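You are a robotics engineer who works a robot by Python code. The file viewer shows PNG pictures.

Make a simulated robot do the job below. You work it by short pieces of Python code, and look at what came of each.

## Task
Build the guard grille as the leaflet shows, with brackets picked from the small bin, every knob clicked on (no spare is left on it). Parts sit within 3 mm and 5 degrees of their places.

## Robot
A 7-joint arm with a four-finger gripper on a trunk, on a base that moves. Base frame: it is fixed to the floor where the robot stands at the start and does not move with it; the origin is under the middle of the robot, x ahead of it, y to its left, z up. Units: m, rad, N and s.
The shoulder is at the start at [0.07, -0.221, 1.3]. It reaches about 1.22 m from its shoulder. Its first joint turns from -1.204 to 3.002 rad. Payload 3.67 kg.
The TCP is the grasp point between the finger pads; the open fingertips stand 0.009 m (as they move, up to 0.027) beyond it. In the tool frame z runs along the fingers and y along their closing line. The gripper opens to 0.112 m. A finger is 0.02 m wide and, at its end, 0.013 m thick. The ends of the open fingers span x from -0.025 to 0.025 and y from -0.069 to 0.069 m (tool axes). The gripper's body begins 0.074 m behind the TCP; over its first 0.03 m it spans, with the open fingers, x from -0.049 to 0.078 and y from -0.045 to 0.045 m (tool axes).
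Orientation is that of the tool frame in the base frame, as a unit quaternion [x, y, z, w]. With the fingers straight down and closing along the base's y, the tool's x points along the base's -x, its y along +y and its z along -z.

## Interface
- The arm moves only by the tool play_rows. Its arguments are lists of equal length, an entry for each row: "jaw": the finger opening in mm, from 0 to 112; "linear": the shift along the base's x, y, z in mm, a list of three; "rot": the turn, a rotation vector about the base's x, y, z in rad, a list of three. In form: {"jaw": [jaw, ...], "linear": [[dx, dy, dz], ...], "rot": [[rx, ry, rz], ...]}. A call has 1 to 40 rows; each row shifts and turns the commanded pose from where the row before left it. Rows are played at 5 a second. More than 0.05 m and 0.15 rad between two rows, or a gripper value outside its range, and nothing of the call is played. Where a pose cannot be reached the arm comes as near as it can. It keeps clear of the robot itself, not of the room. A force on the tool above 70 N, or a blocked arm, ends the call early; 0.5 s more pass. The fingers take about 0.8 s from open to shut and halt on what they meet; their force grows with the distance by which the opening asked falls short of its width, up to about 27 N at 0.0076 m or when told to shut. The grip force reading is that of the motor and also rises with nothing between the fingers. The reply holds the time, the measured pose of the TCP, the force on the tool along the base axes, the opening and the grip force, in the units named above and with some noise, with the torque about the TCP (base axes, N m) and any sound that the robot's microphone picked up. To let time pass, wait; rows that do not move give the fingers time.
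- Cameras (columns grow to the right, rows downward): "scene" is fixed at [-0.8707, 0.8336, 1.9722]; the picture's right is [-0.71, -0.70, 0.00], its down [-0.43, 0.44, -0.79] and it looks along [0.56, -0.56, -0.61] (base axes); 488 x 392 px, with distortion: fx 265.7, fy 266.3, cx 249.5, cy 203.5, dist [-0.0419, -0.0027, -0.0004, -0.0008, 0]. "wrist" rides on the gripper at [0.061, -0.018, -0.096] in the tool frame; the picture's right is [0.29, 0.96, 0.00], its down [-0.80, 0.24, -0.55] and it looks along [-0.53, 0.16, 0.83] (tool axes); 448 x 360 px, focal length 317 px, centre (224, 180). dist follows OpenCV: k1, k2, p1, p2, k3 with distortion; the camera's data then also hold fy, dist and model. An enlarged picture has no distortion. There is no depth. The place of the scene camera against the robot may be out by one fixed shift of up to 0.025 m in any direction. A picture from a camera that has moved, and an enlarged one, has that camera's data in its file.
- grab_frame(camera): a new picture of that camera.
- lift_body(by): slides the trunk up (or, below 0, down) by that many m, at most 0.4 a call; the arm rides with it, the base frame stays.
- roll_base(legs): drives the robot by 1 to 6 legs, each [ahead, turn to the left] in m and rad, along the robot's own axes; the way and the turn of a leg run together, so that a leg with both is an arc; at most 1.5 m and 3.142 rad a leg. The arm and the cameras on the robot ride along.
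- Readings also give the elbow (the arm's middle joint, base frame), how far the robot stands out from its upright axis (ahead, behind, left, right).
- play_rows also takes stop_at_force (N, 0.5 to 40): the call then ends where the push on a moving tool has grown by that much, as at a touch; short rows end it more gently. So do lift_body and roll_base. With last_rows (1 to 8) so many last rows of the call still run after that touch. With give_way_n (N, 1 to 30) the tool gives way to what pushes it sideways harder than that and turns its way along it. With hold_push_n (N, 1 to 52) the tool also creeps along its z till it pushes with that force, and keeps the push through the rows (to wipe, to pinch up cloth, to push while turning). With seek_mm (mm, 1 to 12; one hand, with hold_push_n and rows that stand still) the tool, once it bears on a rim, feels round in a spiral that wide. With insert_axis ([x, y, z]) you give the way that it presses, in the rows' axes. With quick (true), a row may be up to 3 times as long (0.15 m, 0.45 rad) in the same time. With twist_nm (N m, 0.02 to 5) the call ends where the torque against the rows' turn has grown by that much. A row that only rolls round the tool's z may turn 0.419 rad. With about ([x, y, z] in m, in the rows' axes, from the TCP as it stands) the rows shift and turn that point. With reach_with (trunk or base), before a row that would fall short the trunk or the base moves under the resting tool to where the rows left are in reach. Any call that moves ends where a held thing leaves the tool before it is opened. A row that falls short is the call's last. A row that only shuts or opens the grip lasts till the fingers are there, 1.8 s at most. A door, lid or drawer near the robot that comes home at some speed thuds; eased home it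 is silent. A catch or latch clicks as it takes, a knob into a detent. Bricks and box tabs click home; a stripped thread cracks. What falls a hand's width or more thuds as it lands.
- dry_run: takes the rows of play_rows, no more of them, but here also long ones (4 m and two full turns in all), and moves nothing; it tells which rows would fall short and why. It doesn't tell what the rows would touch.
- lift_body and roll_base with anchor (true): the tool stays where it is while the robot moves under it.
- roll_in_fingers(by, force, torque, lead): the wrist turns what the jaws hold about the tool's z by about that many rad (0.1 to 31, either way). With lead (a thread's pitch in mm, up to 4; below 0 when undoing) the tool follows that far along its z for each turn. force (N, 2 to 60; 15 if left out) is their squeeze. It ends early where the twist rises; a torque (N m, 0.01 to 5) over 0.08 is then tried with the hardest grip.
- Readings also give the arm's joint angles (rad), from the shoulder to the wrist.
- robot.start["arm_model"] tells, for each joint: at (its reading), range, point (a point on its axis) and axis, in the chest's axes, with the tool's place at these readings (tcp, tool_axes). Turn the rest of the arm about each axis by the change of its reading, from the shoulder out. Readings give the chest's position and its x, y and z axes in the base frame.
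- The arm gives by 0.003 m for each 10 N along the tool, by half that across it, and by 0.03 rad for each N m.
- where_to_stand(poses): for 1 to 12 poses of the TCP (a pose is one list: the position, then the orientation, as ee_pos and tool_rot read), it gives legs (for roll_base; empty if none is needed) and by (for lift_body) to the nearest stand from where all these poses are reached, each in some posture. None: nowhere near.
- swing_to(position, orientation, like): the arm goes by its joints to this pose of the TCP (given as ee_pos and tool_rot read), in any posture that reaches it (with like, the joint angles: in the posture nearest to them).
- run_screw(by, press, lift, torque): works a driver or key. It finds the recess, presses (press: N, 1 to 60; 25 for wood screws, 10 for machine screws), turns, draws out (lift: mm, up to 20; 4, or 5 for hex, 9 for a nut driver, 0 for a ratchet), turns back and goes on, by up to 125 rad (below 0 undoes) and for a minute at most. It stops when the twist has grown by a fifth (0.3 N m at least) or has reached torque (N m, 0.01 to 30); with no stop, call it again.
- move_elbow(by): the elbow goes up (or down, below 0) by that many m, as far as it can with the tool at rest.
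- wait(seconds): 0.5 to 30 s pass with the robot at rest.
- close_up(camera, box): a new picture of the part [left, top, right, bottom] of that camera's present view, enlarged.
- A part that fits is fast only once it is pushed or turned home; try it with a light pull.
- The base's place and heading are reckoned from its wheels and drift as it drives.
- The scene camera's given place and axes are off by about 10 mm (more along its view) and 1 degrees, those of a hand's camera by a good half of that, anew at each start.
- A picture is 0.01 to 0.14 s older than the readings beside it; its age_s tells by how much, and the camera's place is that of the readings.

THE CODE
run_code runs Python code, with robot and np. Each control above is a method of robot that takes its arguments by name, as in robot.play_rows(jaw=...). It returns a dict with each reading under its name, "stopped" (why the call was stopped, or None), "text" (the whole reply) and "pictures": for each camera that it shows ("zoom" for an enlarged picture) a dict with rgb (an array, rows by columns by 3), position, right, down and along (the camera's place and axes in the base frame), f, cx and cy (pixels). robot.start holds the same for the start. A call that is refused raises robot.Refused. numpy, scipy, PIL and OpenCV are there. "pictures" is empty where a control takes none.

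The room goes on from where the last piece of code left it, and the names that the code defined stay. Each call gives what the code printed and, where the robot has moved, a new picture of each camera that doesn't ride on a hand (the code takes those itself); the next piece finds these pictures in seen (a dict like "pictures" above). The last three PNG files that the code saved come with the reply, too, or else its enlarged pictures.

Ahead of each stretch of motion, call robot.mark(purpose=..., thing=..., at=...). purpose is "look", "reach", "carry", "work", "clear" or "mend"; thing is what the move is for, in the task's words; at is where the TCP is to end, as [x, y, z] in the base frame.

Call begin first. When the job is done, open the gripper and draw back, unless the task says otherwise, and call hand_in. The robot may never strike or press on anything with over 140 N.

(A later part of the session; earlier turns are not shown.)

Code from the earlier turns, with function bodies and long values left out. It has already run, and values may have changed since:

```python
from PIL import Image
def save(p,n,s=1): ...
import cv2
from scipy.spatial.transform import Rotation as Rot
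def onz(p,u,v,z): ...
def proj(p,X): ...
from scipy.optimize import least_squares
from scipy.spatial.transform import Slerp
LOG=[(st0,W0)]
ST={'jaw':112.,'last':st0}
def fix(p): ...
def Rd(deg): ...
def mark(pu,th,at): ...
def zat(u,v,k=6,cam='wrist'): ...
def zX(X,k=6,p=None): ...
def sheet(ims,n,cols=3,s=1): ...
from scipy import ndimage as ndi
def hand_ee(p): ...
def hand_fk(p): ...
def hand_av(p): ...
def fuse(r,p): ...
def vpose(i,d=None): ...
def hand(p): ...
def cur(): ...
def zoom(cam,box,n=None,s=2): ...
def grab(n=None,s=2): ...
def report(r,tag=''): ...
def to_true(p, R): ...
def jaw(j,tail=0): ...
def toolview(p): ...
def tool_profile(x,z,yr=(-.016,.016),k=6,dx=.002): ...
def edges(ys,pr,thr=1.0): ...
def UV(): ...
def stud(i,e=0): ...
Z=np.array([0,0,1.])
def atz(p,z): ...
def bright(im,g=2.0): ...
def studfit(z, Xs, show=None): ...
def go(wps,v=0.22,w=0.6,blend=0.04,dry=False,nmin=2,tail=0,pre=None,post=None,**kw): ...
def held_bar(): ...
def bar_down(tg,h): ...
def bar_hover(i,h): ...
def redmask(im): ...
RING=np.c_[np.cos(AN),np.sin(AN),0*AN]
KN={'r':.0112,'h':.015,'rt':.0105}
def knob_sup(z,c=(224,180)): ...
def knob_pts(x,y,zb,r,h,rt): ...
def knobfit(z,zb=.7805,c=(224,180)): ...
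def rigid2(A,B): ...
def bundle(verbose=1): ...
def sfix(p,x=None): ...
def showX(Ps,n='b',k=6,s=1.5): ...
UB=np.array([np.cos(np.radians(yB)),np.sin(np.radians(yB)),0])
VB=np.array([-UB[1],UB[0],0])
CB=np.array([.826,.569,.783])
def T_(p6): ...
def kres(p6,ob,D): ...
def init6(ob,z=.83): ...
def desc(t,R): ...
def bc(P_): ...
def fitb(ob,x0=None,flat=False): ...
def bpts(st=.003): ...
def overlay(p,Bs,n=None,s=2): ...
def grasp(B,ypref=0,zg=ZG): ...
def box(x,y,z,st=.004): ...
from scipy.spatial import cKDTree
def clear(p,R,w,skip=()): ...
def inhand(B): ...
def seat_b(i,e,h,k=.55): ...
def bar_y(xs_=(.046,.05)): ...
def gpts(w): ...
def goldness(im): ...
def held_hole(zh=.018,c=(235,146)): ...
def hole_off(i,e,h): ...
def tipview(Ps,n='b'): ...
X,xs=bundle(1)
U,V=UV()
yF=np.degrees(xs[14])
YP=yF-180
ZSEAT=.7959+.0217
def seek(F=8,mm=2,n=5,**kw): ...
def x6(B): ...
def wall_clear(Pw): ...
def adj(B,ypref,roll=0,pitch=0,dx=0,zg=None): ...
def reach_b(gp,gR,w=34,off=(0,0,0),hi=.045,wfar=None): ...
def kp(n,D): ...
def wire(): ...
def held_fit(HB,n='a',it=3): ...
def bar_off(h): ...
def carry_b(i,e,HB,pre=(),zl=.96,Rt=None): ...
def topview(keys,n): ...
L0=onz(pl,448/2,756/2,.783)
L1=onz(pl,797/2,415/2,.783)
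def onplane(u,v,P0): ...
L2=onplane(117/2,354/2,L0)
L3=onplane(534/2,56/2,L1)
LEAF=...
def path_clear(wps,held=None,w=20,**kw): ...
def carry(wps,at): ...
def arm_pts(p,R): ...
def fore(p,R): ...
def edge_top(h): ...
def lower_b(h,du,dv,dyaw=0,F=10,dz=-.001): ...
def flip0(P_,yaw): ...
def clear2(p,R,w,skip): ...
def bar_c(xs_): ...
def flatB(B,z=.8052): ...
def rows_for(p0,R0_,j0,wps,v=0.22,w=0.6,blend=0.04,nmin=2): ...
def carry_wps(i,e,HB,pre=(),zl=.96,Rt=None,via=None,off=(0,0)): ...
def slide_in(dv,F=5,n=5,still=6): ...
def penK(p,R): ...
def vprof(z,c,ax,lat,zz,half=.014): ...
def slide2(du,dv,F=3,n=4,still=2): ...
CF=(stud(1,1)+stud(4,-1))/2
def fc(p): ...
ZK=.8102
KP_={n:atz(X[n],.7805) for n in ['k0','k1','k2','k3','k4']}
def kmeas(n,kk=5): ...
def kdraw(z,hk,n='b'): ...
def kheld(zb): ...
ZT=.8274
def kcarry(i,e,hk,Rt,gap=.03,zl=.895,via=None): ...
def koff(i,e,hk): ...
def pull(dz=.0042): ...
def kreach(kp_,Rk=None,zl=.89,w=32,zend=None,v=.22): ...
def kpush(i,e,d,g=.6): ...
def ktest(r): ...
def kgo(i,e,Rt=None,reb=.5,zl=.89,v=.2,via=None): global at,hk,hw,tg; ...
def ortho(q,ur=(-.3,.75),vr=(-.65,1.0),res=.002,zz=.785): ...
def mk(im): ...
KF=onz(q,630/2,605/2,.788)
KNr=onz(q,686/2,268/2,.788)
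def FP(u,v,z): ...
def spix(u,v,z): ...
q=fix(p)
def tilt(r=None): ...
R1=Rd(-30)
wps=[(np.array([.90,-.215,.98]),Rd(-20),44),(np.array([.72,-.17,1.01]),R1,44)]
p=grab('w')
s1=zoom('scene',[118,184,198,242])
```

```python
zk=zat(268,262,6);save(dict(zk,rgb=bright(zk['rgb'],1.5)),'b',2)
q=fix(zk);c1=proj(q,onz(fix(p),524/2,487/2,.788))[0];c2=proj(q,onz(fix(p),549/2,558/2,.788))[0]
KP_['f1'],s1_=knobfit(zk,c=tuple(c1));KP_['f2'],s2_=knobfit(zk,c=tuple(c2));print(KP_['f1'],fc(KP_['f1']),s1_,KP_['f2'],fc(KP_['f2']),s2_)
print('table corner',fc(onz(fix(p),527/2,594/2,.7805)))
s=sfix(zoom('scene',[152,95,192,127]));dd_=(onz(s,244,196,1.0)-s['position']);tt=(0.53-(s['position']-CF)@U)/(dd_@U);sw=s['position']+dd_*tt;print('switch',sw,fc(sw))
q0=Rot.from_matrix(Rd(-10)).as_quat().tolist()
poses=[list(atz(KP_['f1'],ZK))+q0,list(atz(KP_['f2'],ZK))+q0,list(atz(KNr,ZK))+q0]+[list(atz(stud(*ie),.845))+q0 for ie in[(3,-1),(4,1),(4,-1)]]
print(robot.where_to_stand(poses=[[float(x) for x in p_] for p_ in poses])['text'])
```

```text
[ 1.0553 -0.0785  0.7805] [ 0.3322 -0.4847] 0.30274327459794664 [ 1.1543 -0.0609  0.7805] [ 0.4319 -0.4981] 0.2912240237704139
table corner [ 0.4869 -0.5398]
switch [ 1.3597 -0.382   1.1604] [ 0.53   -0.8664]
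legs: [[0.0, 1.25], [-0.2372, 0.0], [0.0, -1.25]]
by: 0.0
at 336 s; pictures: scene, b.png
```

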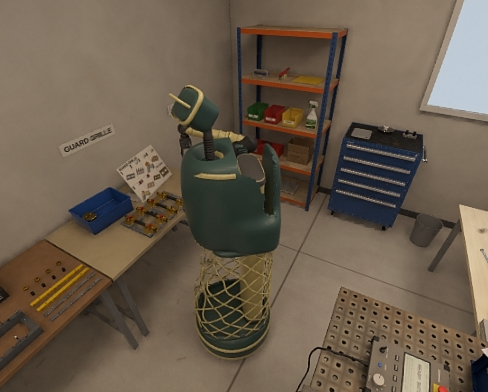

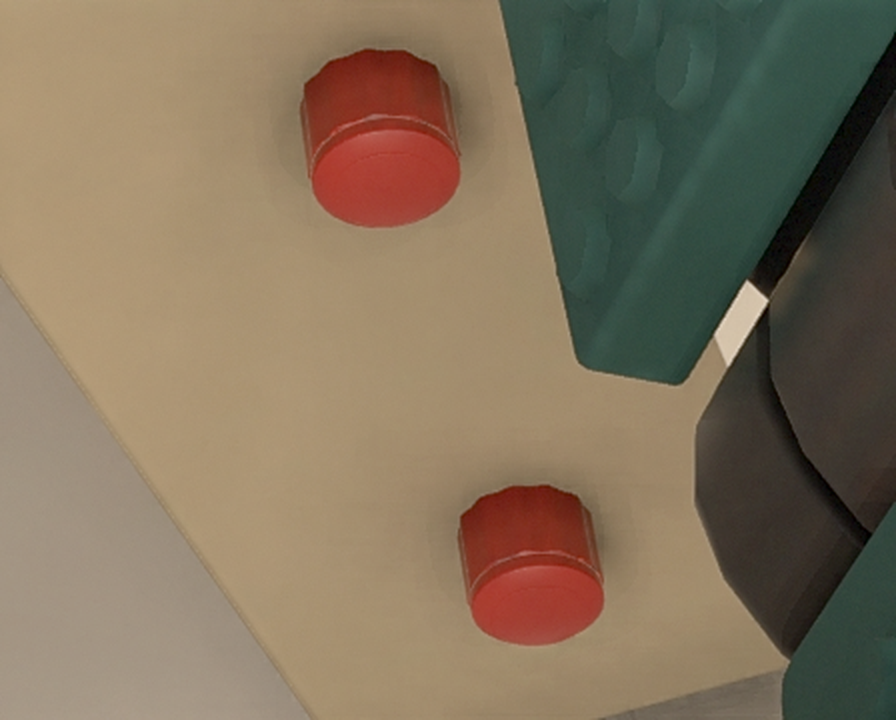

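```python
bx,by,bh=ST['last']['robot x, y, heading'];tgt=CF+U*(-.535)+V*(-.22);dv_=tgt[:2]-[bx,by];hd=float(np.arctan2(dv_[1],dv_[0]));legs=[[0,hd-bh],[float(np.linalg.norm(dv_)),0],[0,.45-hd]];print(legs)
zk0,pk0=zk,p;pose0=cur()
mark('reach','knob',ST['cp'])
r=robot.roll_base(legs=legs,anchor=True);report(r);tilt();print(r['robot x, y, heading'])
p=grab('w')
```

```text
[[0, -1.8712640825522506], [0.3482073933064557, 0], [0, 1.3492640825522506]]
 t 369.4 p [ 0.7108 -0.1279  1.037 ] yaw -25.81 F [-0.3, 0.3, 0.0] M [0.01, 0.04, 0.01] w 0.044 g 0.1 q [ 2.07  1.13  0.9   2.42  1.49  1.28 -1.04]  ['stops so far: 1']
   tilt deg 0.04 out [0.549, 0.28, 0.3, 0.768] elbow [0.6928, -0.589, 1.3959] chest [0.1442, -0.0909, 1.2986]
[0.1478, -0.0877, 0.421]
at 369 s; pictures: scene, w.png
```

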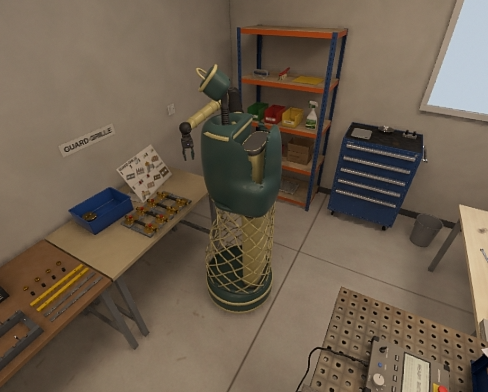

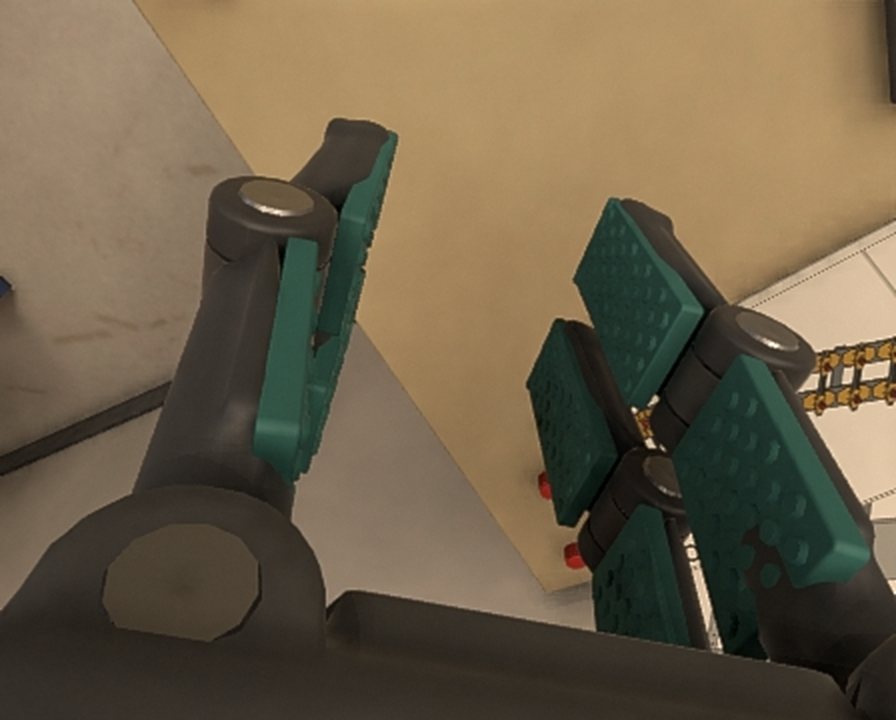

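```python
ST['cp'],ST['cR']=cur()
qa,qb=fix(pk0),fix(p)
def up(pic,box,s=6):
    l,t_,r_,b_=box;return cv2.resize(bright(pic['rgb'],1.6)[t_:b_,l:r_],None,fx=s,fy=s,interpolation=cv2.INTER_CUBIC)
bxs=[(398,0,448,75),(398,100,448,175),(250,235,300,310)]
sheet([up(pk0,b,8) for b in bxs]+[up(p,b,8) for b in bxs],'c',3,1)
def orth2(q,zz): return ortho(q,(-.1,.55),(-.65,-.15),.001,zz)
sheet([bright(orth2(qa,.7805),1.5),bright(orth2(qb,.7805),1.5)],'b',2,1.5)
```

```text
at 369 s; pictures: c.png, b.png
```

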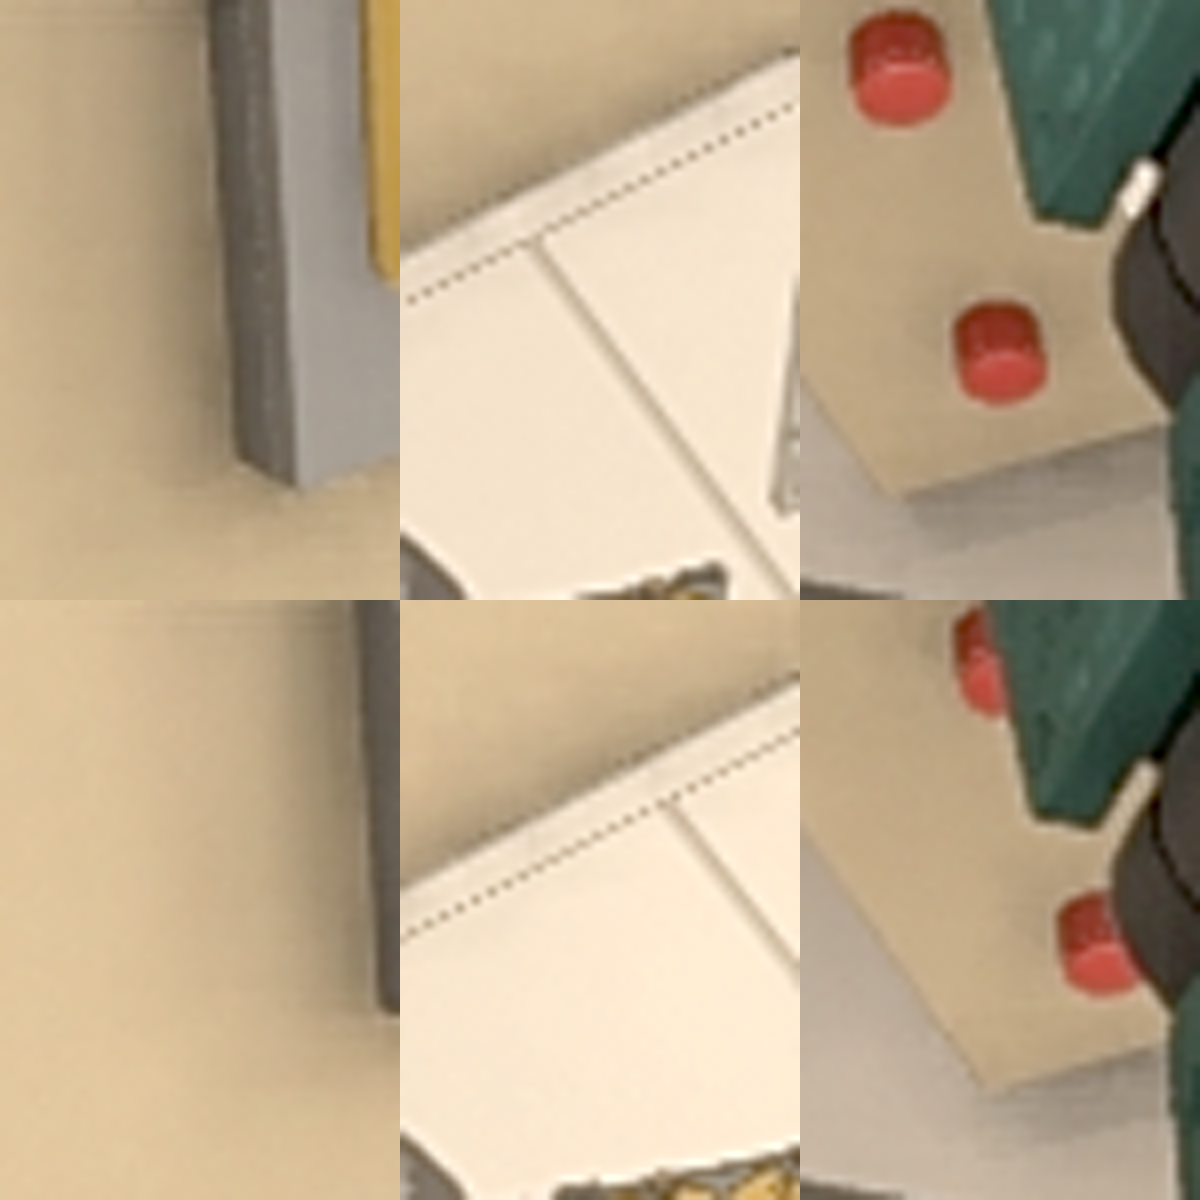

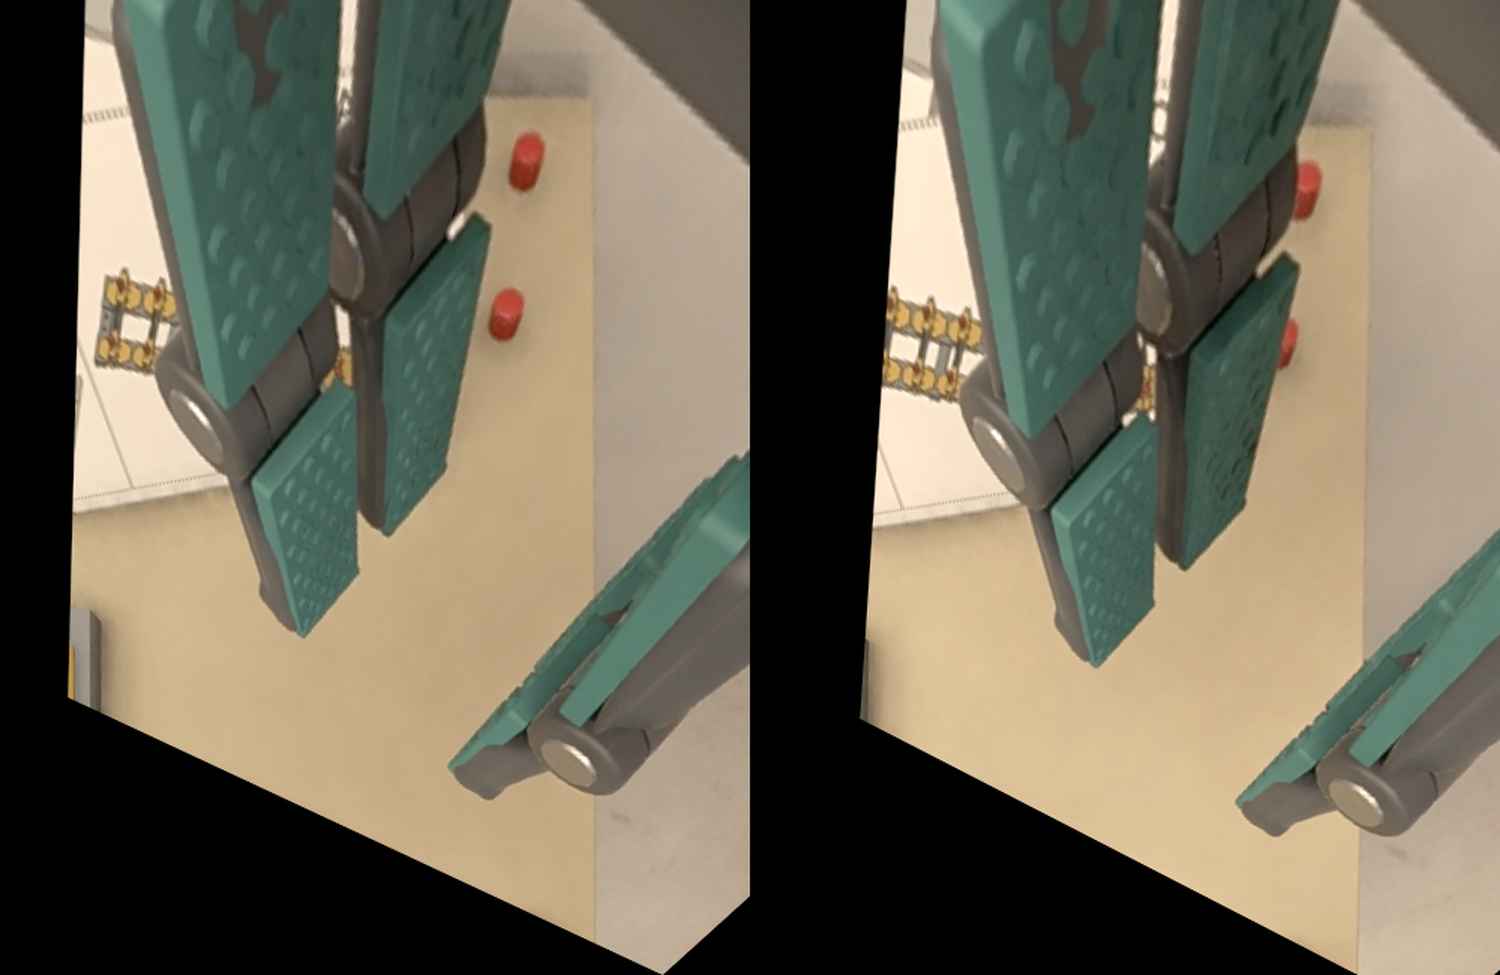

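```python
F_=[((427.6,57.5),(445.5,51.3),.7805),((414.9,129.8),(431.8,125.4),.792),((261.6,297.1),(273.8,296.5),.7805),((275,279),(287.9,277.9),.788)]
A_=np.array([onz(qa,*a,z_)[:2] for a,b,z_ in F_]);B_=np.array([onz(qb,*b,z_)[:2] for a,b,z_ in F_])
ea=[onz(qa,52.7,0,.7805)[:2],onz(qa,261.6,297.1,.7805)[:2]];eb=onz(qb,66.6,0,.7805)[:2]
def R2(a): return np.array([[np.cos(a),-np.sin(a)],[np.sin(a),np.cos(a)]])
def res(x):
    T=lambda P_:P_@R2(x[2]).T+x[:2];e0,e1=T(np.array(ea));n=R2(np.pi/2)@(e1-e0);n/=np.linalg.norm(n)
    return np.r_[((T(A_)-B_)*np.array([1,1,.5,.5])[:,None]).ravel(),(eb-e0)@n]*1e3
s=least_squares(res,[0,0,0]);print(s.x,np.degrees(s.x[2]),np.round(s.fun,1))
DR=s.x.copy()
```

```text
[-0.0109 -0.     -0.02  ] -1.146740695058219 [ 0.2 -0.4 -0.1 -0.2 -0.2  0.4  0.2  0.1 -0.4]
at 369 s; pictures: none, as the robot has not moved
```

```python
def apply_T(x):
    global xs,U,V,yF,YP,CF,CB,UB,VB,L0,L1,L2,L3,LEAF,KP_,KNr
    M=np.eye(3);M[:2,:2]=R2(x[2]);tv=np.array([x[0],x[1],0]);T=lambda P_:np.asarray(P_)@M.T+tv
    xs=xs.copy();xs[12:14]=T(np.r_[xs[12:14],0])[:2];xs[14]+=x[2];U,V=UV();yF=np.degrees(xs[14]);YP=yF-180
    CF=(stud(1,1)+stud(4,-1))/2;CB=T(CB);UB=M@UB;VB=M@VB;L0,L1,L2,L3=[T(a) for a in (L0,L1,L2,L3)];LEAF=cKDTree(T(LEAF.data));KP_={k:T(v) for k,v in KP_.items()};KNr=T(KNr)
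apply_T(DR)
print(stud(4,1),KP_['f1'],KP_['f2'],yF)
im=cv2.resize(p['rgb'],None,fx=2,fy=2);print(proj(fix(p),[L1,L3,atz(KP_['f1'],.788),atz(KP_['f2'],.788)])*2)
f,b=gpts(32);G_=np.vstack([f[::3],box((-.049,.049),(-.045,.045),(-.16,-.074),.006),box((.04,.078),(-.045,.005),(-.12,-.074),.006)]);ball=np.array([0,0,-.222])
for n in ('f1','f2'):
    for yw in (30,15,0,-15,-30,-45):
        o=[]
        for lean in (0,4,8):
            R_=Rot.from_rotvec(U*np.radians(lean)).as_matrix()@Rd(yw);c=atz(KP_[n],.788);p_=c-R_[:,2]*.0235
            o.append((round(LEAF.query(G_@R_.T+p_)[0].min()*1e3),round((LEAF.query(R_@ball+p_)[0]-.06)*1e3)))
        print(n,yw,o)
print(Rot.from_rotvec(U*np.radians(8)).as_matrix()@Z@V)
s1=zoom('scene',[150,150,215,202]);save(dict(s1,rgb=bright(s1['rgb'],1.4)),'b',2)
```

```text
[0.7172 0.1451 0.8274] [ 1.0426 -0.0996  0.7805] [ 1.1419 -0.084   0.7805] 16.53662632314773
[[559.9826 395.0926]
 [783.8062 897.0822]
 [551.2612 485.306 ]
 [575.9225 556.5786]]
f1 30 [(5, 20), (15, 34), (22, 48)]
f1 15 [(4, 20), (10, 34), (18, 48)]
f1 0 [(3, 20), (2, 34), (10, 48)]
f1 -15 [(3, 20), (2, 34), (2, 48)]
f1 -30 [(2, 20), (2, 34), (5, 48)]
f1 -45 [(1, 20), (2, 34), (7, 48)]
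f2 30 [(42, 26), (54, 42), (65, 58)]
f2 15 [(35, 26), (45, 42), (56, 58)]
f2 0 [(39, 26), (44, 42), (53, 58)]
f2 -15 [(38, 26), (44, 42), (52, 58)]
f2 -30 [(36, 26), (42, 42), (48, 58)]
f2 -45 [(28, 26), (35, 42), (44, 58)]
-0.13917310096006544
at 369 s; pictures: b.png
```

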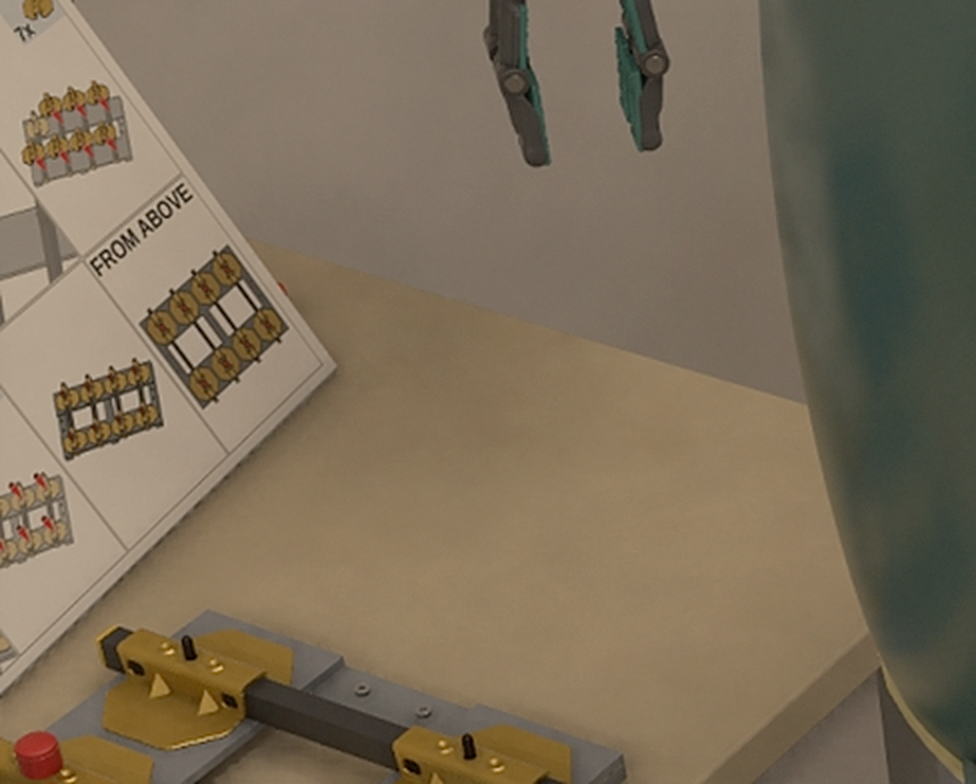

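```python
R1=Rd(18);Rm=Slerp([0,1],Rot.from_matrix([ST['cR'],R1]));k=KP_['f1']
wps=[(atz(k-V*.045-U*.12,.95),Rm(.9).as_matrix(),52),(atz(k-V*.03-U*.025,.89),R1,52,.1)]
m=path_clear(wps,None,52,v=.2)
go(wps+[(atz(k-V*.012,.84),R1,52),(atz(k-V*.012,ZK),R1,52)],v=.2,w=.7,dry=True)
go(wps+[(atz(KP_['f2'],.86),Rd(10),52),(atz(KP_['f2'],ZK),Rd(10),52)],v=.2,w=.7,dry=True)
```

```text
rows 15 leaflet 38 bin [446, 453, 463, 476, 490, 504, 520, 528, 527, 523, 519, 513, 509, 506, 505]
17 every row is in reach
19 every row is in reach
at 369 s; pictures: scene
```

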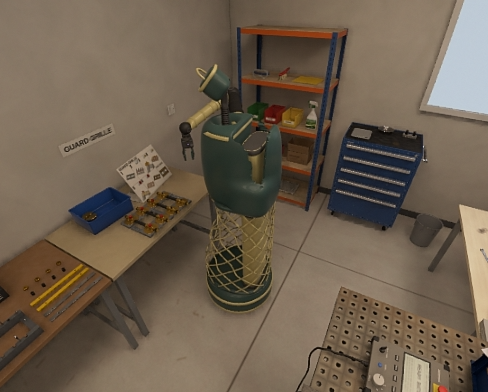

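```python
mark('reach','knob',atz(k-V*.01,ZK))
r=go(wps,v=.17,w=.6);tilt()
p=grab('w')
im=cv2.resize(p['rgb'],None,fx=2,fy=2,interpolation=cv2.INTER_CUBIC);uv=proj(fix(p),np.linspace(L1,L1+(L3-L1)*.5,20))*2;cv2.polylines(im,[uv.astype(np.int32)],False,(0,255,0),1)
for n in('f1','f2'): cv2.drawMarker(im,tuple((proj(fix(p),atz(KP_[n],.7948))[0]*2).astype(int).tolist()),(0,255,0),0,10)
Image.fromarray(im).save('w.png')
```

```text
t 372.9 p [ 1.0278 -0.135   0.89  ] yaw 17.75 F [0.7, 1.3, 0.2] M [-0.01, 0.02, -0.04] w 0.052 g 0.2 q [ 1.76  0.88  0.91  1.56  1.72  1.06 -2.44]  ['stops so far: 1']
   err mm [ 0.6  0.5 -0. ] mrad [ 1.5  0.4 -4.4]
   tilt deg 0.03 out [0.857, 0.28, 0.3, 0.702] elbow [0.7741, -0.4692, 1.3429] chest [0.1442, -0.0919, 1.2972]
at 373 s; pictures: scene, w.png
```

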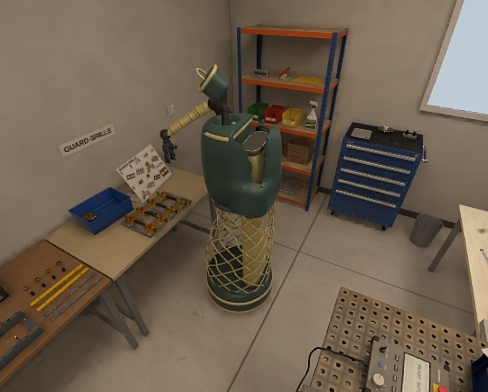

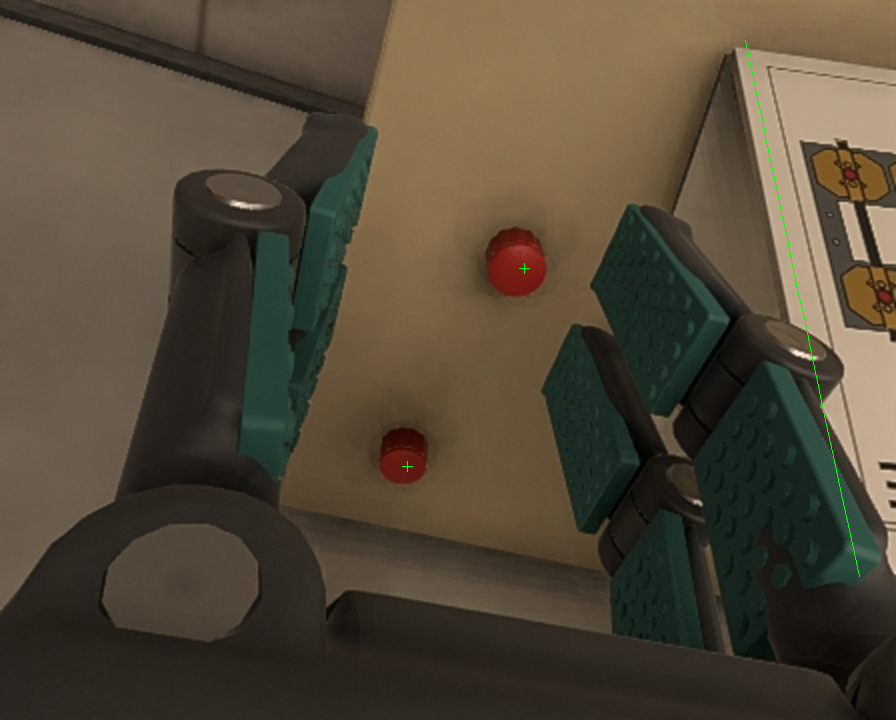

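```python
KP_['f1']=kmeas('f1',6);KP_['f2']=kmeas('f2',6)
LEAF=cKDTree(LEAF.data-V*.0035)
k=KP_['f1'];f,b=gpts(52);G_=np.vstack([f[::3],box((-.049,.049),(-.045,.045),(-.16,-.074),.004),box((.04,.078),(-.045,.005),(-.12,-.074),.006)])
yt=R1[:,1]
for off in (.008,.011):
    p_=atz(k-yt*off,ZK);print(off,[round(LEAF.query(G_@R1.T+p_+Z*dz)[0].min()*1e3,1) for dz in (0,.02,.04,.06)],'fingers',round(LEAF.query(f@R1.T+p_)[0].min()*1e3,1))
q=fix(p);print('stand base edge',fc(onz(q,728/2,58/2,.783)),fc(onz(q,675/2,212/2,.783)),'knob',fc(k))
```

```text
f1 [ 1.0447 -0.1008  0.7805] 0.79 [ 2.2 -1.1  0. ]
f2 [ 1.1435 -0.0853  0.7805] 0.51 [ 1.6 -1.3  0. ]
0.008 [np.float64(10.6), np.float64(12.4), np.float64(9.4), np.float64(9.4)] fingers 16.5
0.011 [np.float64(13.6), np.float64(15.3), np.float64(12.3), np.float64(12.3)] fingers 19.2
stand base edge [ 0.2548 -0.4489] [ 0.3021 -0.4404] knob [ 0.334  -0.4864]
at 373 s; pictures: 935_zoom.png, 937_zoom.png
```

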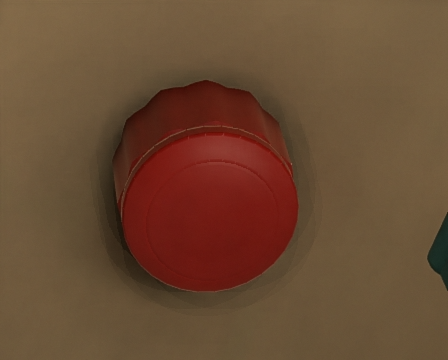

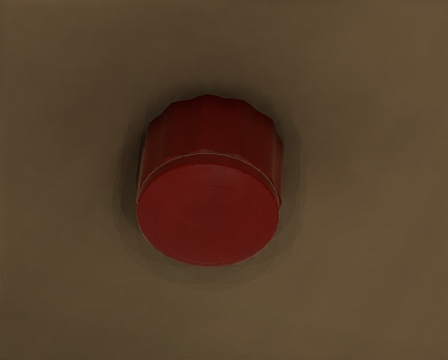

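```python
gp=atz(k-yt*.010,ZK)
r=go([(atz(k-yt*.016,.85),R1,52,.08),(atz(gp,.83),R1,52,.06),(gp,R1,52,.04)],v=.08,blend=.008);tilt()
p=grab('w');kf=kmeas('f1',5);t,R=cur();print(R.T@(kf-t))
```

```text
t 375.4 p [ 1.05   -0.1106  0.8112] yaw 17.69 F [-0.3, -0.1, -0.4] M [0.0, 0.03, 0.0] w 0.052 g 0.0 q [ 1.63  0.78  0.91  1.4   1.74  0.97 -2.48]  ['stops so far: 1']
   err mm [ 2.2 -0.3  1. ] mrad [ 1.8 -1.7 -5.4]
   tilt deg 0.04 out [0.887, 0.28, 0.3, 0.664] elbow [0.7917, -0.4234, 1.2976] chest [0.1442, -0.0921, 1.2972]
f1 [ 1.0457 -0.0999  0.7805] 1.71 [1.  0.9 0. ]
[0.0009 0.0114 0.0307]
at 375 s; pictures: scene, w.png
```

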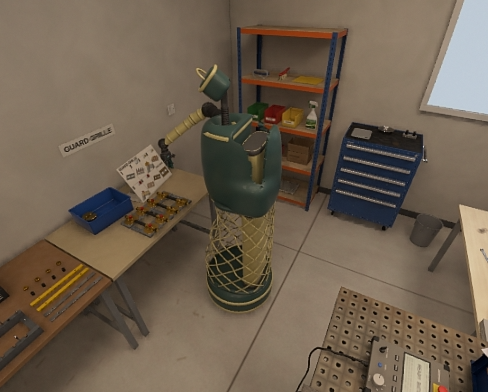

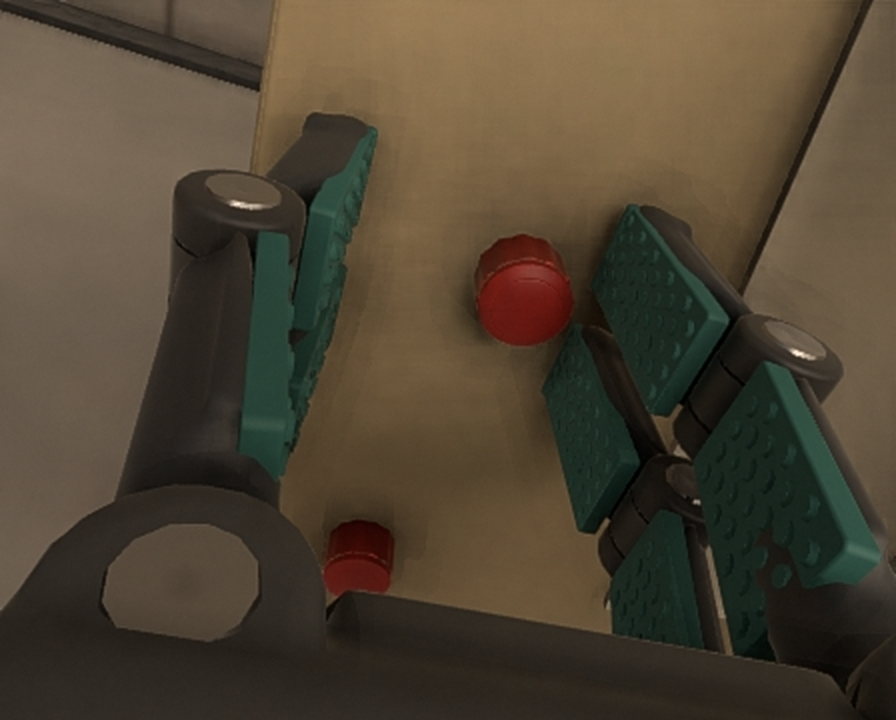

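```python
r=robot.play_rows(jaw=[40,31,23,0],linear=[[0,0,0]]*4,rot=[[0,0,0]]*4);ST['jaw']=0;report(r)
t,R=cur();hk,z=kheld(t[2]-.7805);kdraw(z,hk,'b')
RK=Rd(17);hw=RK@hk;tg=stud(4,1)-atz(hw,0);at=atz(tg,ZSEAT-hw[2]);p0=ST['cp'].copy()
def FP(u,v,z): return atz(CF+U*u+V*v,z)
wps=[(p0+Z*.04-V*.012-U*.01,ST['cR'],0,.12),(FP(.17,-.49,.90),RK,0),(FP(.085,-.21,.91),RK,0),(atz(tg-V*.004,ZT+.034-hw[2]),RK,0,.08)]
m=path_clear(wps,None,18,v=.2,blend=.04);print(np.round(m[:,0]*1e3).astype(int).tolist())
go(wps,v=.2,w=.6,dry=True)
```

```text
t 376.9 p [ 1.05   -0.1107  0.8114] yaw 17.75 F [-1.1, 0.7, 0.0] M [-0.01, -0.03, 0.0] w 0.0193 g 26.9 q [ 1.63  0.78  0.92  1.4   1.74  0.97 -2.48]  ['mean force: [-0.02, -0.01, 0.15]', 'stops so far: 1']
knob in hand [-2.05  1.26 30.86] res [ -4.   -0.3   4.8   8.5  12.1  -0.7 -15.3  -2.6   5.6   0.8]
rows 19 leaflet 13 bin [478, 483, 490, 492, 492, 493, 487, 463, 427, 391, 356, 320, 285, 252, 227, 210, 195, 185, 182]
[13, 17, 22, 24, 37, 59, 85, 99, 104, 109, 114, 118, 123, 127, 127, 122, 116, 113, 112]
19 every row is in reach
at 377 s; pictures: scene, b.png
```

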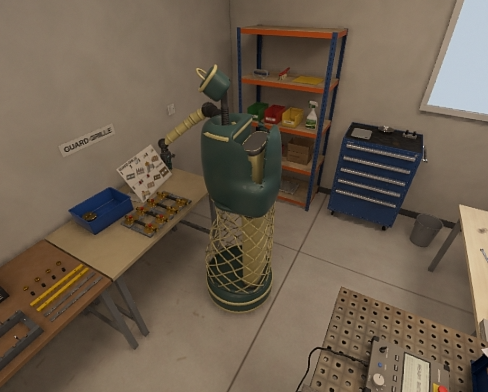

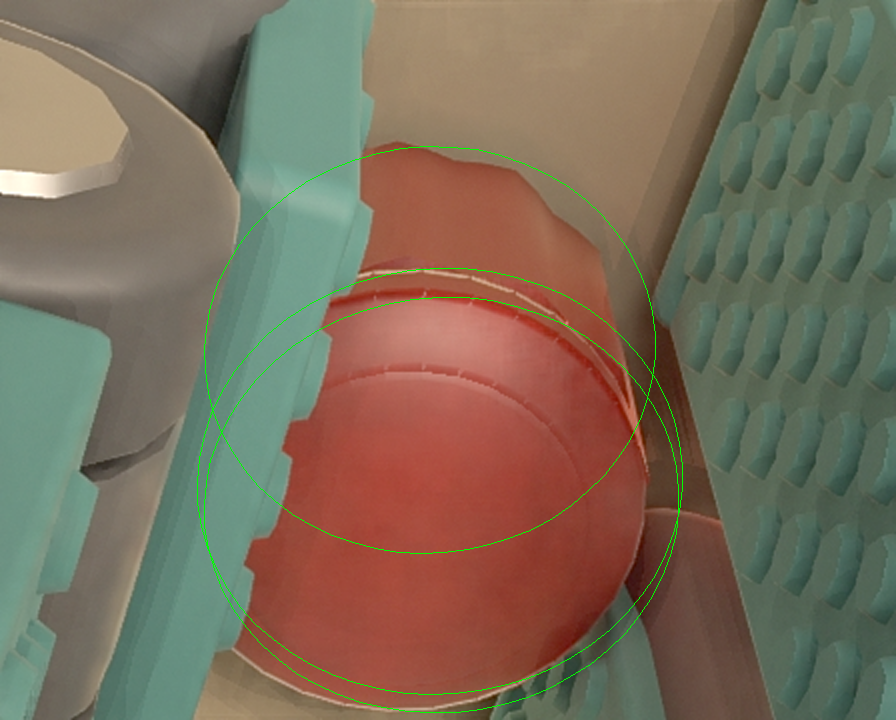

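```python
def kheld(zb,c=(238,140)):
    z=zat(*c,5);q=toolview(z);g=cv2.GaussianBlur(z['rgb'].astype(np.float32),(0,0),.8);m=(g[...,0]>2.3*g[...,1])&(g[...,0]>2.3*g[...,2])&(g[...,0]>20)
    m=ndi.binary_fill_holes(ndi.binary_closing(m,iterations=3));m=ndi.binary_opening(m,iterations=5);lab,n=ndi.label(m);m=lab==np.argmax(np.bincount(lab.ravel())[1:])+1
    yy,xx=np.nonzero(m);P_=np.c_[xx+.5,yy+.5];ang=np.radians([-100,-85,-70,-55,-40,-25,-10,5,20,35,50,65,80,95]);D=np.c_[np.cos(ang),np.sin(ang)];sp=(P_@D.T).max(0)+1.2
    def mod(x): return (proj(q,np.vstack([RING*KN['r']+[x[0],x[1],zb],RING*KN['r']+[x[0],x[1],zb-KN['h']+.002],RING*KN['rt']+[x[0],x[1],zb-KN['h']]]))@D.T).max(0)
    s=least_squares(lambda x:mod(x)-sp,[0,0],x_scale=1e-3,loss='soft_l1');hk=np.r_[s.x,zb];print('knob in hand',np.round(hk*1e3,2),'res',np.round(s.fun,1));return hk,z
hk,z=kheld(hk[2]);kdraw(z,hk,'b')
hw=RK@hk;tg=stud(4,1)-atz(hw,0);at=atz(tg,ZSEAT-hw[2]);wps[-1]=(atz(tg-V*.004,ZT+.034-hw[2]),RK,0,.08)
mark('carry','knob',at)
r=go(wps,v=.2,w=.6,tail=1);tilt()
p=grab('w');hk,z=kheld(hk[2])
zs_=tipview([atz(stud(4,1),ZT)],'c')
```

```text
knob in hand [-2.3   0.55 30.86] res [-2.9 -1.4  1.7  3.9 12.1 11.7  0.4 -5.2 -9.5 -9.7 -2.8  6.2  5.7  2.2]
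 t 381.2 p [0.7179 0.1415 0.8913] yaw 17.31 F [0.3, 0.1, 0.4] M [0.01, -0.02, -0.01] w 0.0193 g 27.0 q [ 1.73  0.48  0.99  1.97  1.5   1.06 -1.55]  ['stops so far: 1']
   err mm [ 1.6  1.4 -0.9] mrad [-1.3  0.2  5.3]
   tilt deg 0.02 out [0.67, 0.28, 0.3, 0.524] elbow [0.8142, -0.2639, 1.3523] chest [0.1435, -0.0909, 1.2975]
knob in hand [-2.32 -0.22 30.86] res [ 0.  -0.9  0.4  0.1  6.2 13.3  1.1 -1.9 -4.  -2.2 -0.3  0.5  1.6  7.6]
448.1 360.2
at 381 s; pictures: scene, b.png, w.png, c.png
```

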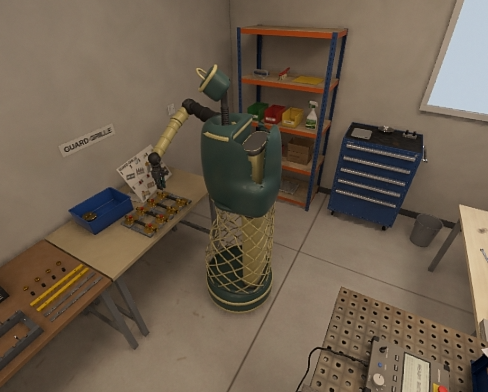

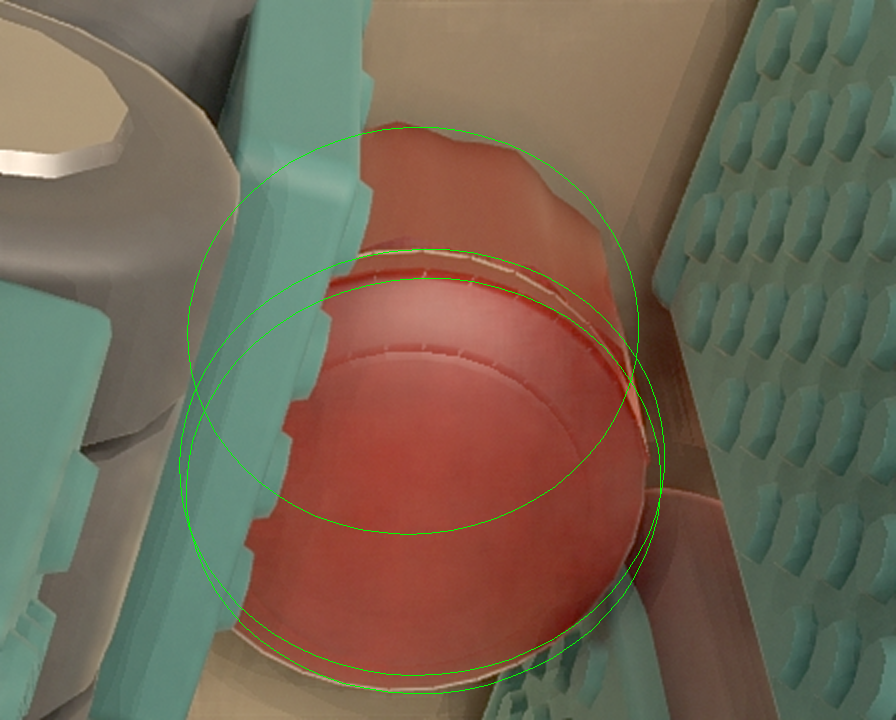

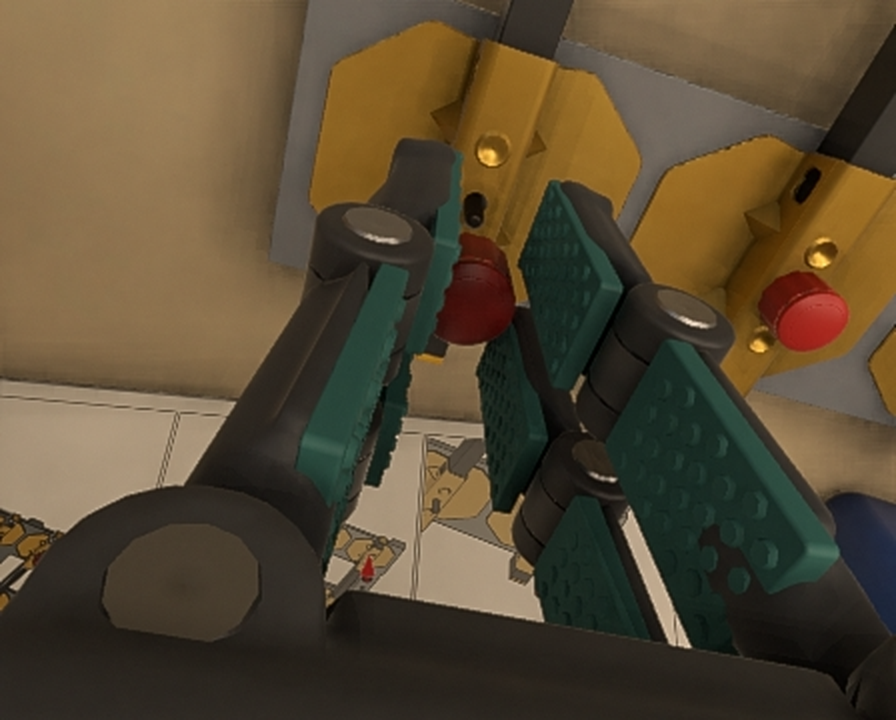

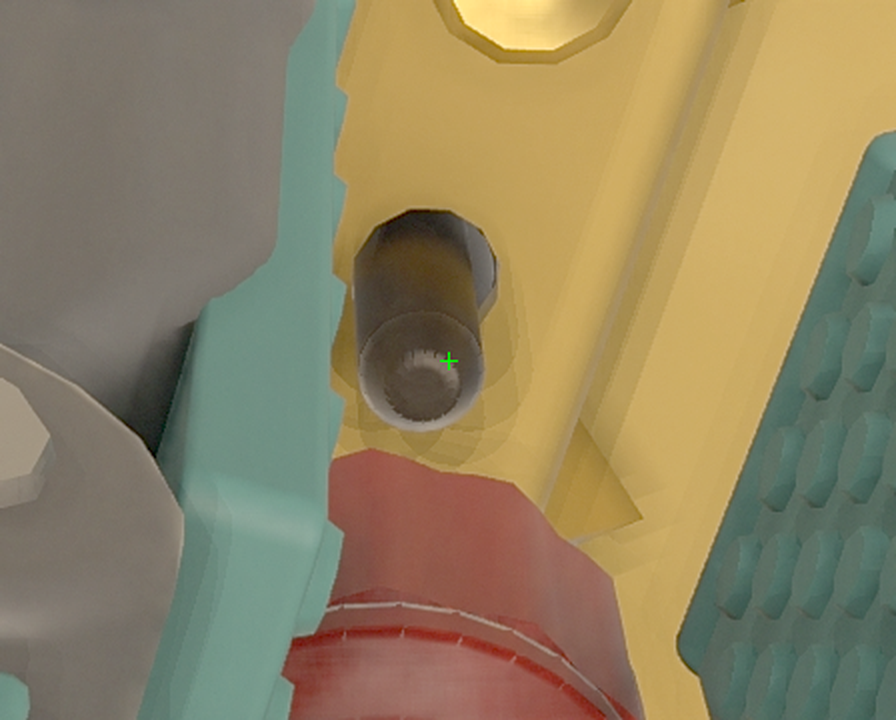

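```python
q=fix(zs_[0]);s0_=stud(4,1)
for nm,uv,zz in [('tip',(423,391),ZT),('tip hi',(423,391),ZT+.001),('shoulder',(422,372),ZT-.002),('hole',(425,273),ZSEAT)]: print(nm,np.round((onz(q,uv[0]/2,uv[1]/2,zz)-s0_)[:2]@np.c_[U[:2],V[:2]]*1e3,2))
zk=zX(atz(stud(3,1),.825),5);kf,sd=knobfit(zk,ZSEAT,c=tuple(proj(fix(zk),atz(stud(3,1),.825))[0]));print('knob 3',np.round((kf-stud(3,1))[:2]@np.c_[U[:2],V[:2]]*1e3,2),sd)
hk,z=kheld(hk[2]);kdraw(z,hk,'b')
```

```text
tip [ 1.71 -0.61]
tip hi [ 1.34 -0.78]
shoulder [ 1.6  -0.62]
hole [-0.21 -0.78]
knob 3 [ 0.59 -2.4 ] 0.6476430322995237
knob in hand [-2.32 -0.22 30.86] res [ 0.  -0.8  0.4  0.1  6.3 13.3  1.1 -1.8 -4.5 -2.2 -0.3  0.5  1.8  7.7]
at 381 s; pictures: b.png
```

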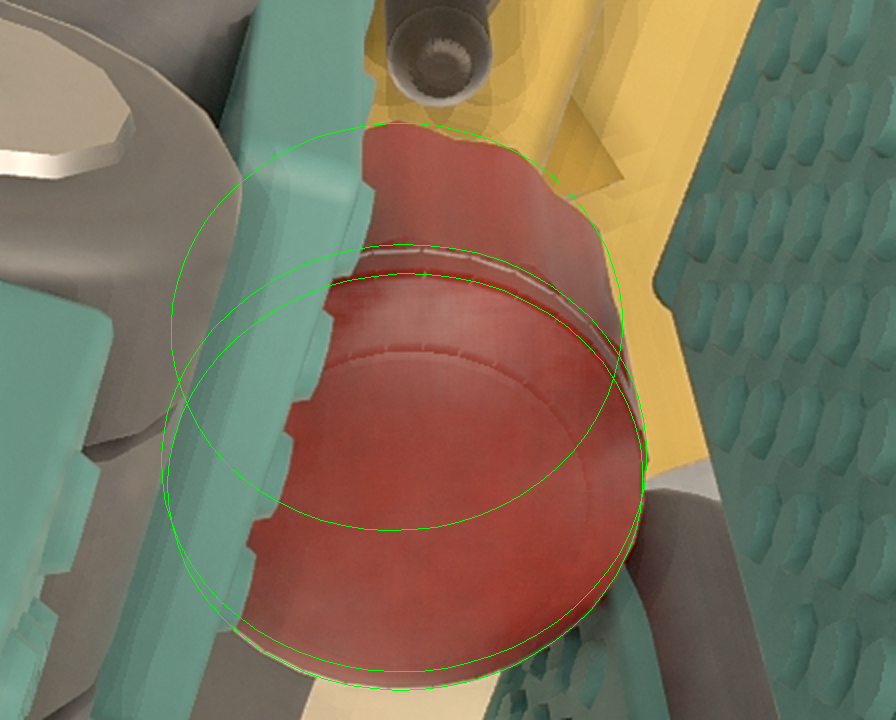

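```python
sh=U*.0011-V*.00075;kk=dict(KP_);apply_T([sh[0],sh[1],0]);KP_=kk
t,R=cur();ST['cp']=ST['cp']+(t-ST['cp'])*.6
hw=RK@hk;tg=stud(4,1)-atz(hw,0);at=atz(tg,ZSEAT-hw[2])
r=go([(atz(tg,ZT+.018-hw[2]),RK,0),(atz(tg,ZT+.0035-hw[2]),RK,0,.02)],v=.05,blend=.003)
d=koff(4,1,hk)
if np.linalg.norm(d)<.0022:
    r=kpush(4,1,d)
    if 'snap' in r['text']: print('holds',ktest(r))
p=grab('w')
```

```text
t 383.0 p [0.7162 0.1419 0.8629] yaw 17.23 F [-0.4, 1.2, -0.5] M [0.0, 0.0, 0.0] w 0.0193 g 26.5 q [ 1.7   0.46  0.97  1.95  1.47  1.03 -1.53]  ['stops so far: 1']
   err mm [-0.  -2.4  1.1] mrad [-1.3  0.   4.1]
knob off (x,y) true -0.0 -2.4  cmd 0.0 0.0  bottom z 0.8320
at 383 s; pictures: scene, w.png
```

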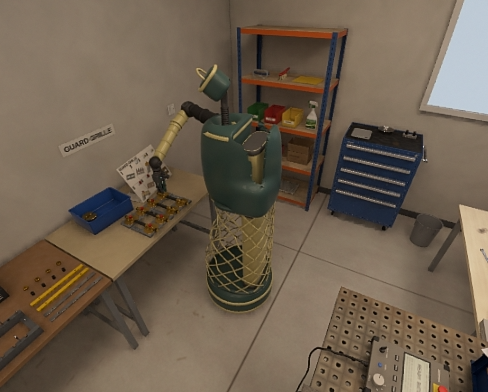

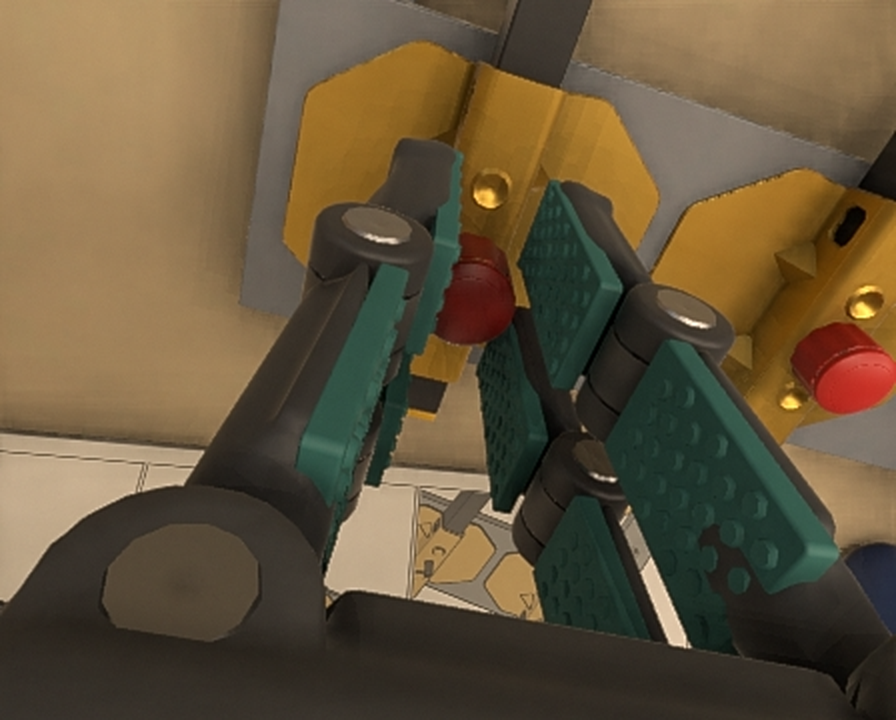

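```python
def dimple(i,e,sg=-1):
    P_=atz(stud(i,e)+U*.016*sg,ZSEAT);z=zX(P_,6);im=cv2.resize(bright(z['rgb'],1.3),None,fx=2,fy=2,interpolation=cv2.INTER_CUBIC)
    a=np.linspace(0,2*np.pi,50);cv2.polylines(im,[np.round(proj(fix(z),P_+np.c_[np.cos(a),np.sin(a),0*a]*.0047)*2).astype(np.int32)],False,(0,255,0),1);Image.fromarray(im).save('b.png');return z,P_
zd,Pd=dimple(4,1)
```

```text
at 383 s; pictures: b.png
```

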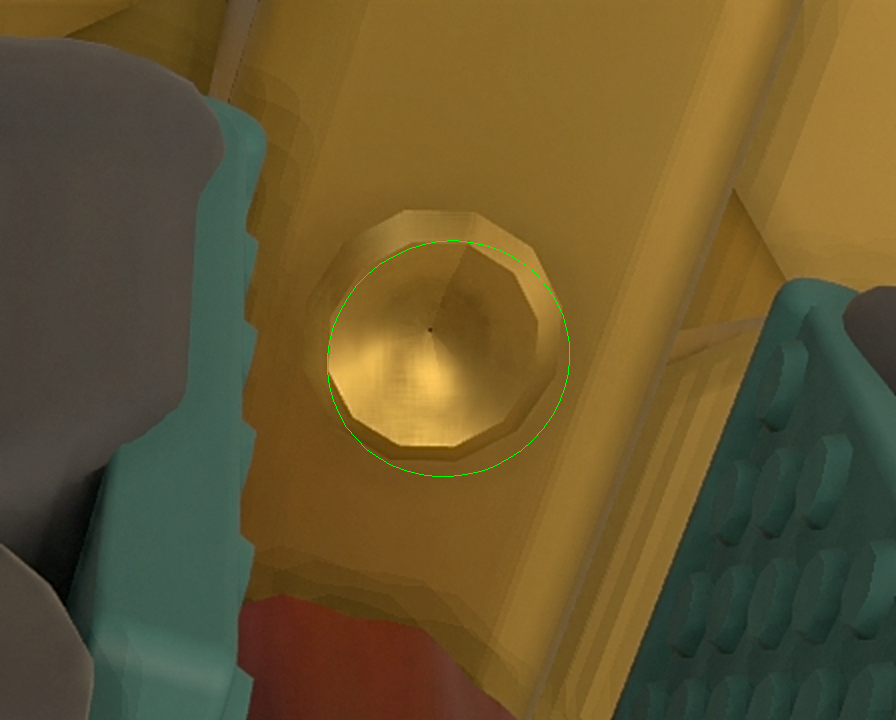

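```python
dm=onz(fix(zd),434/2,335/2,ZSEAT)-Pd;print('dimple off U,V',dm@U*1e3,dm@V*1e3)
d2=d-atz(dm,0)*.9+V*.0002;print(d2)
r=kpush(4,1,d2,g=.7)
if 'snap' in r['text']: print('holds',ktest(r))
p=grab('w')
```

```text
dimple off U,V -0.7979331188107954 -0.8522025112344177
[ 0.0004 -0.0013  0.    ]
 t 385.0 p [0.716  0.144  0.8471] yaw 16.89 F [2.4, -1.9, 4.6] M [0.01, -0.04, 0.03] w 0.0193 g 27.0 q [ 1.67  0.45  0.96  1.94  1.44  1.01 -1.52]  ['heard: snap', 'stops so far: 1']
   err mm [-0.2 -0.2  3.1] mrad [-0.1 -3.  -2. ]
knob off (x,y) true -0.1 -0.2  cmd 0.0 0.0  bottom z 0.8162
 t 385.8 p [0.716  0.144  0.8471] yaw 16.88 F [3.7, 0.8, -4.4] M [0.11, -0.07, 0.05] w 0.0193 g 26.3 q [ 1.68  0.45  0.96  1.94  1.44  1.01 -1.52]  ['mean force: [3.45, 1.2, -4.12]', 'stops so far: 1']
   err mm [-0.2 -0.2  0. ] mrad [ 2.1 -4.  -2.1]
rose 0.0 mm, Fz -4.4
holds True
at 386 s; pictures: scene, w.png
```

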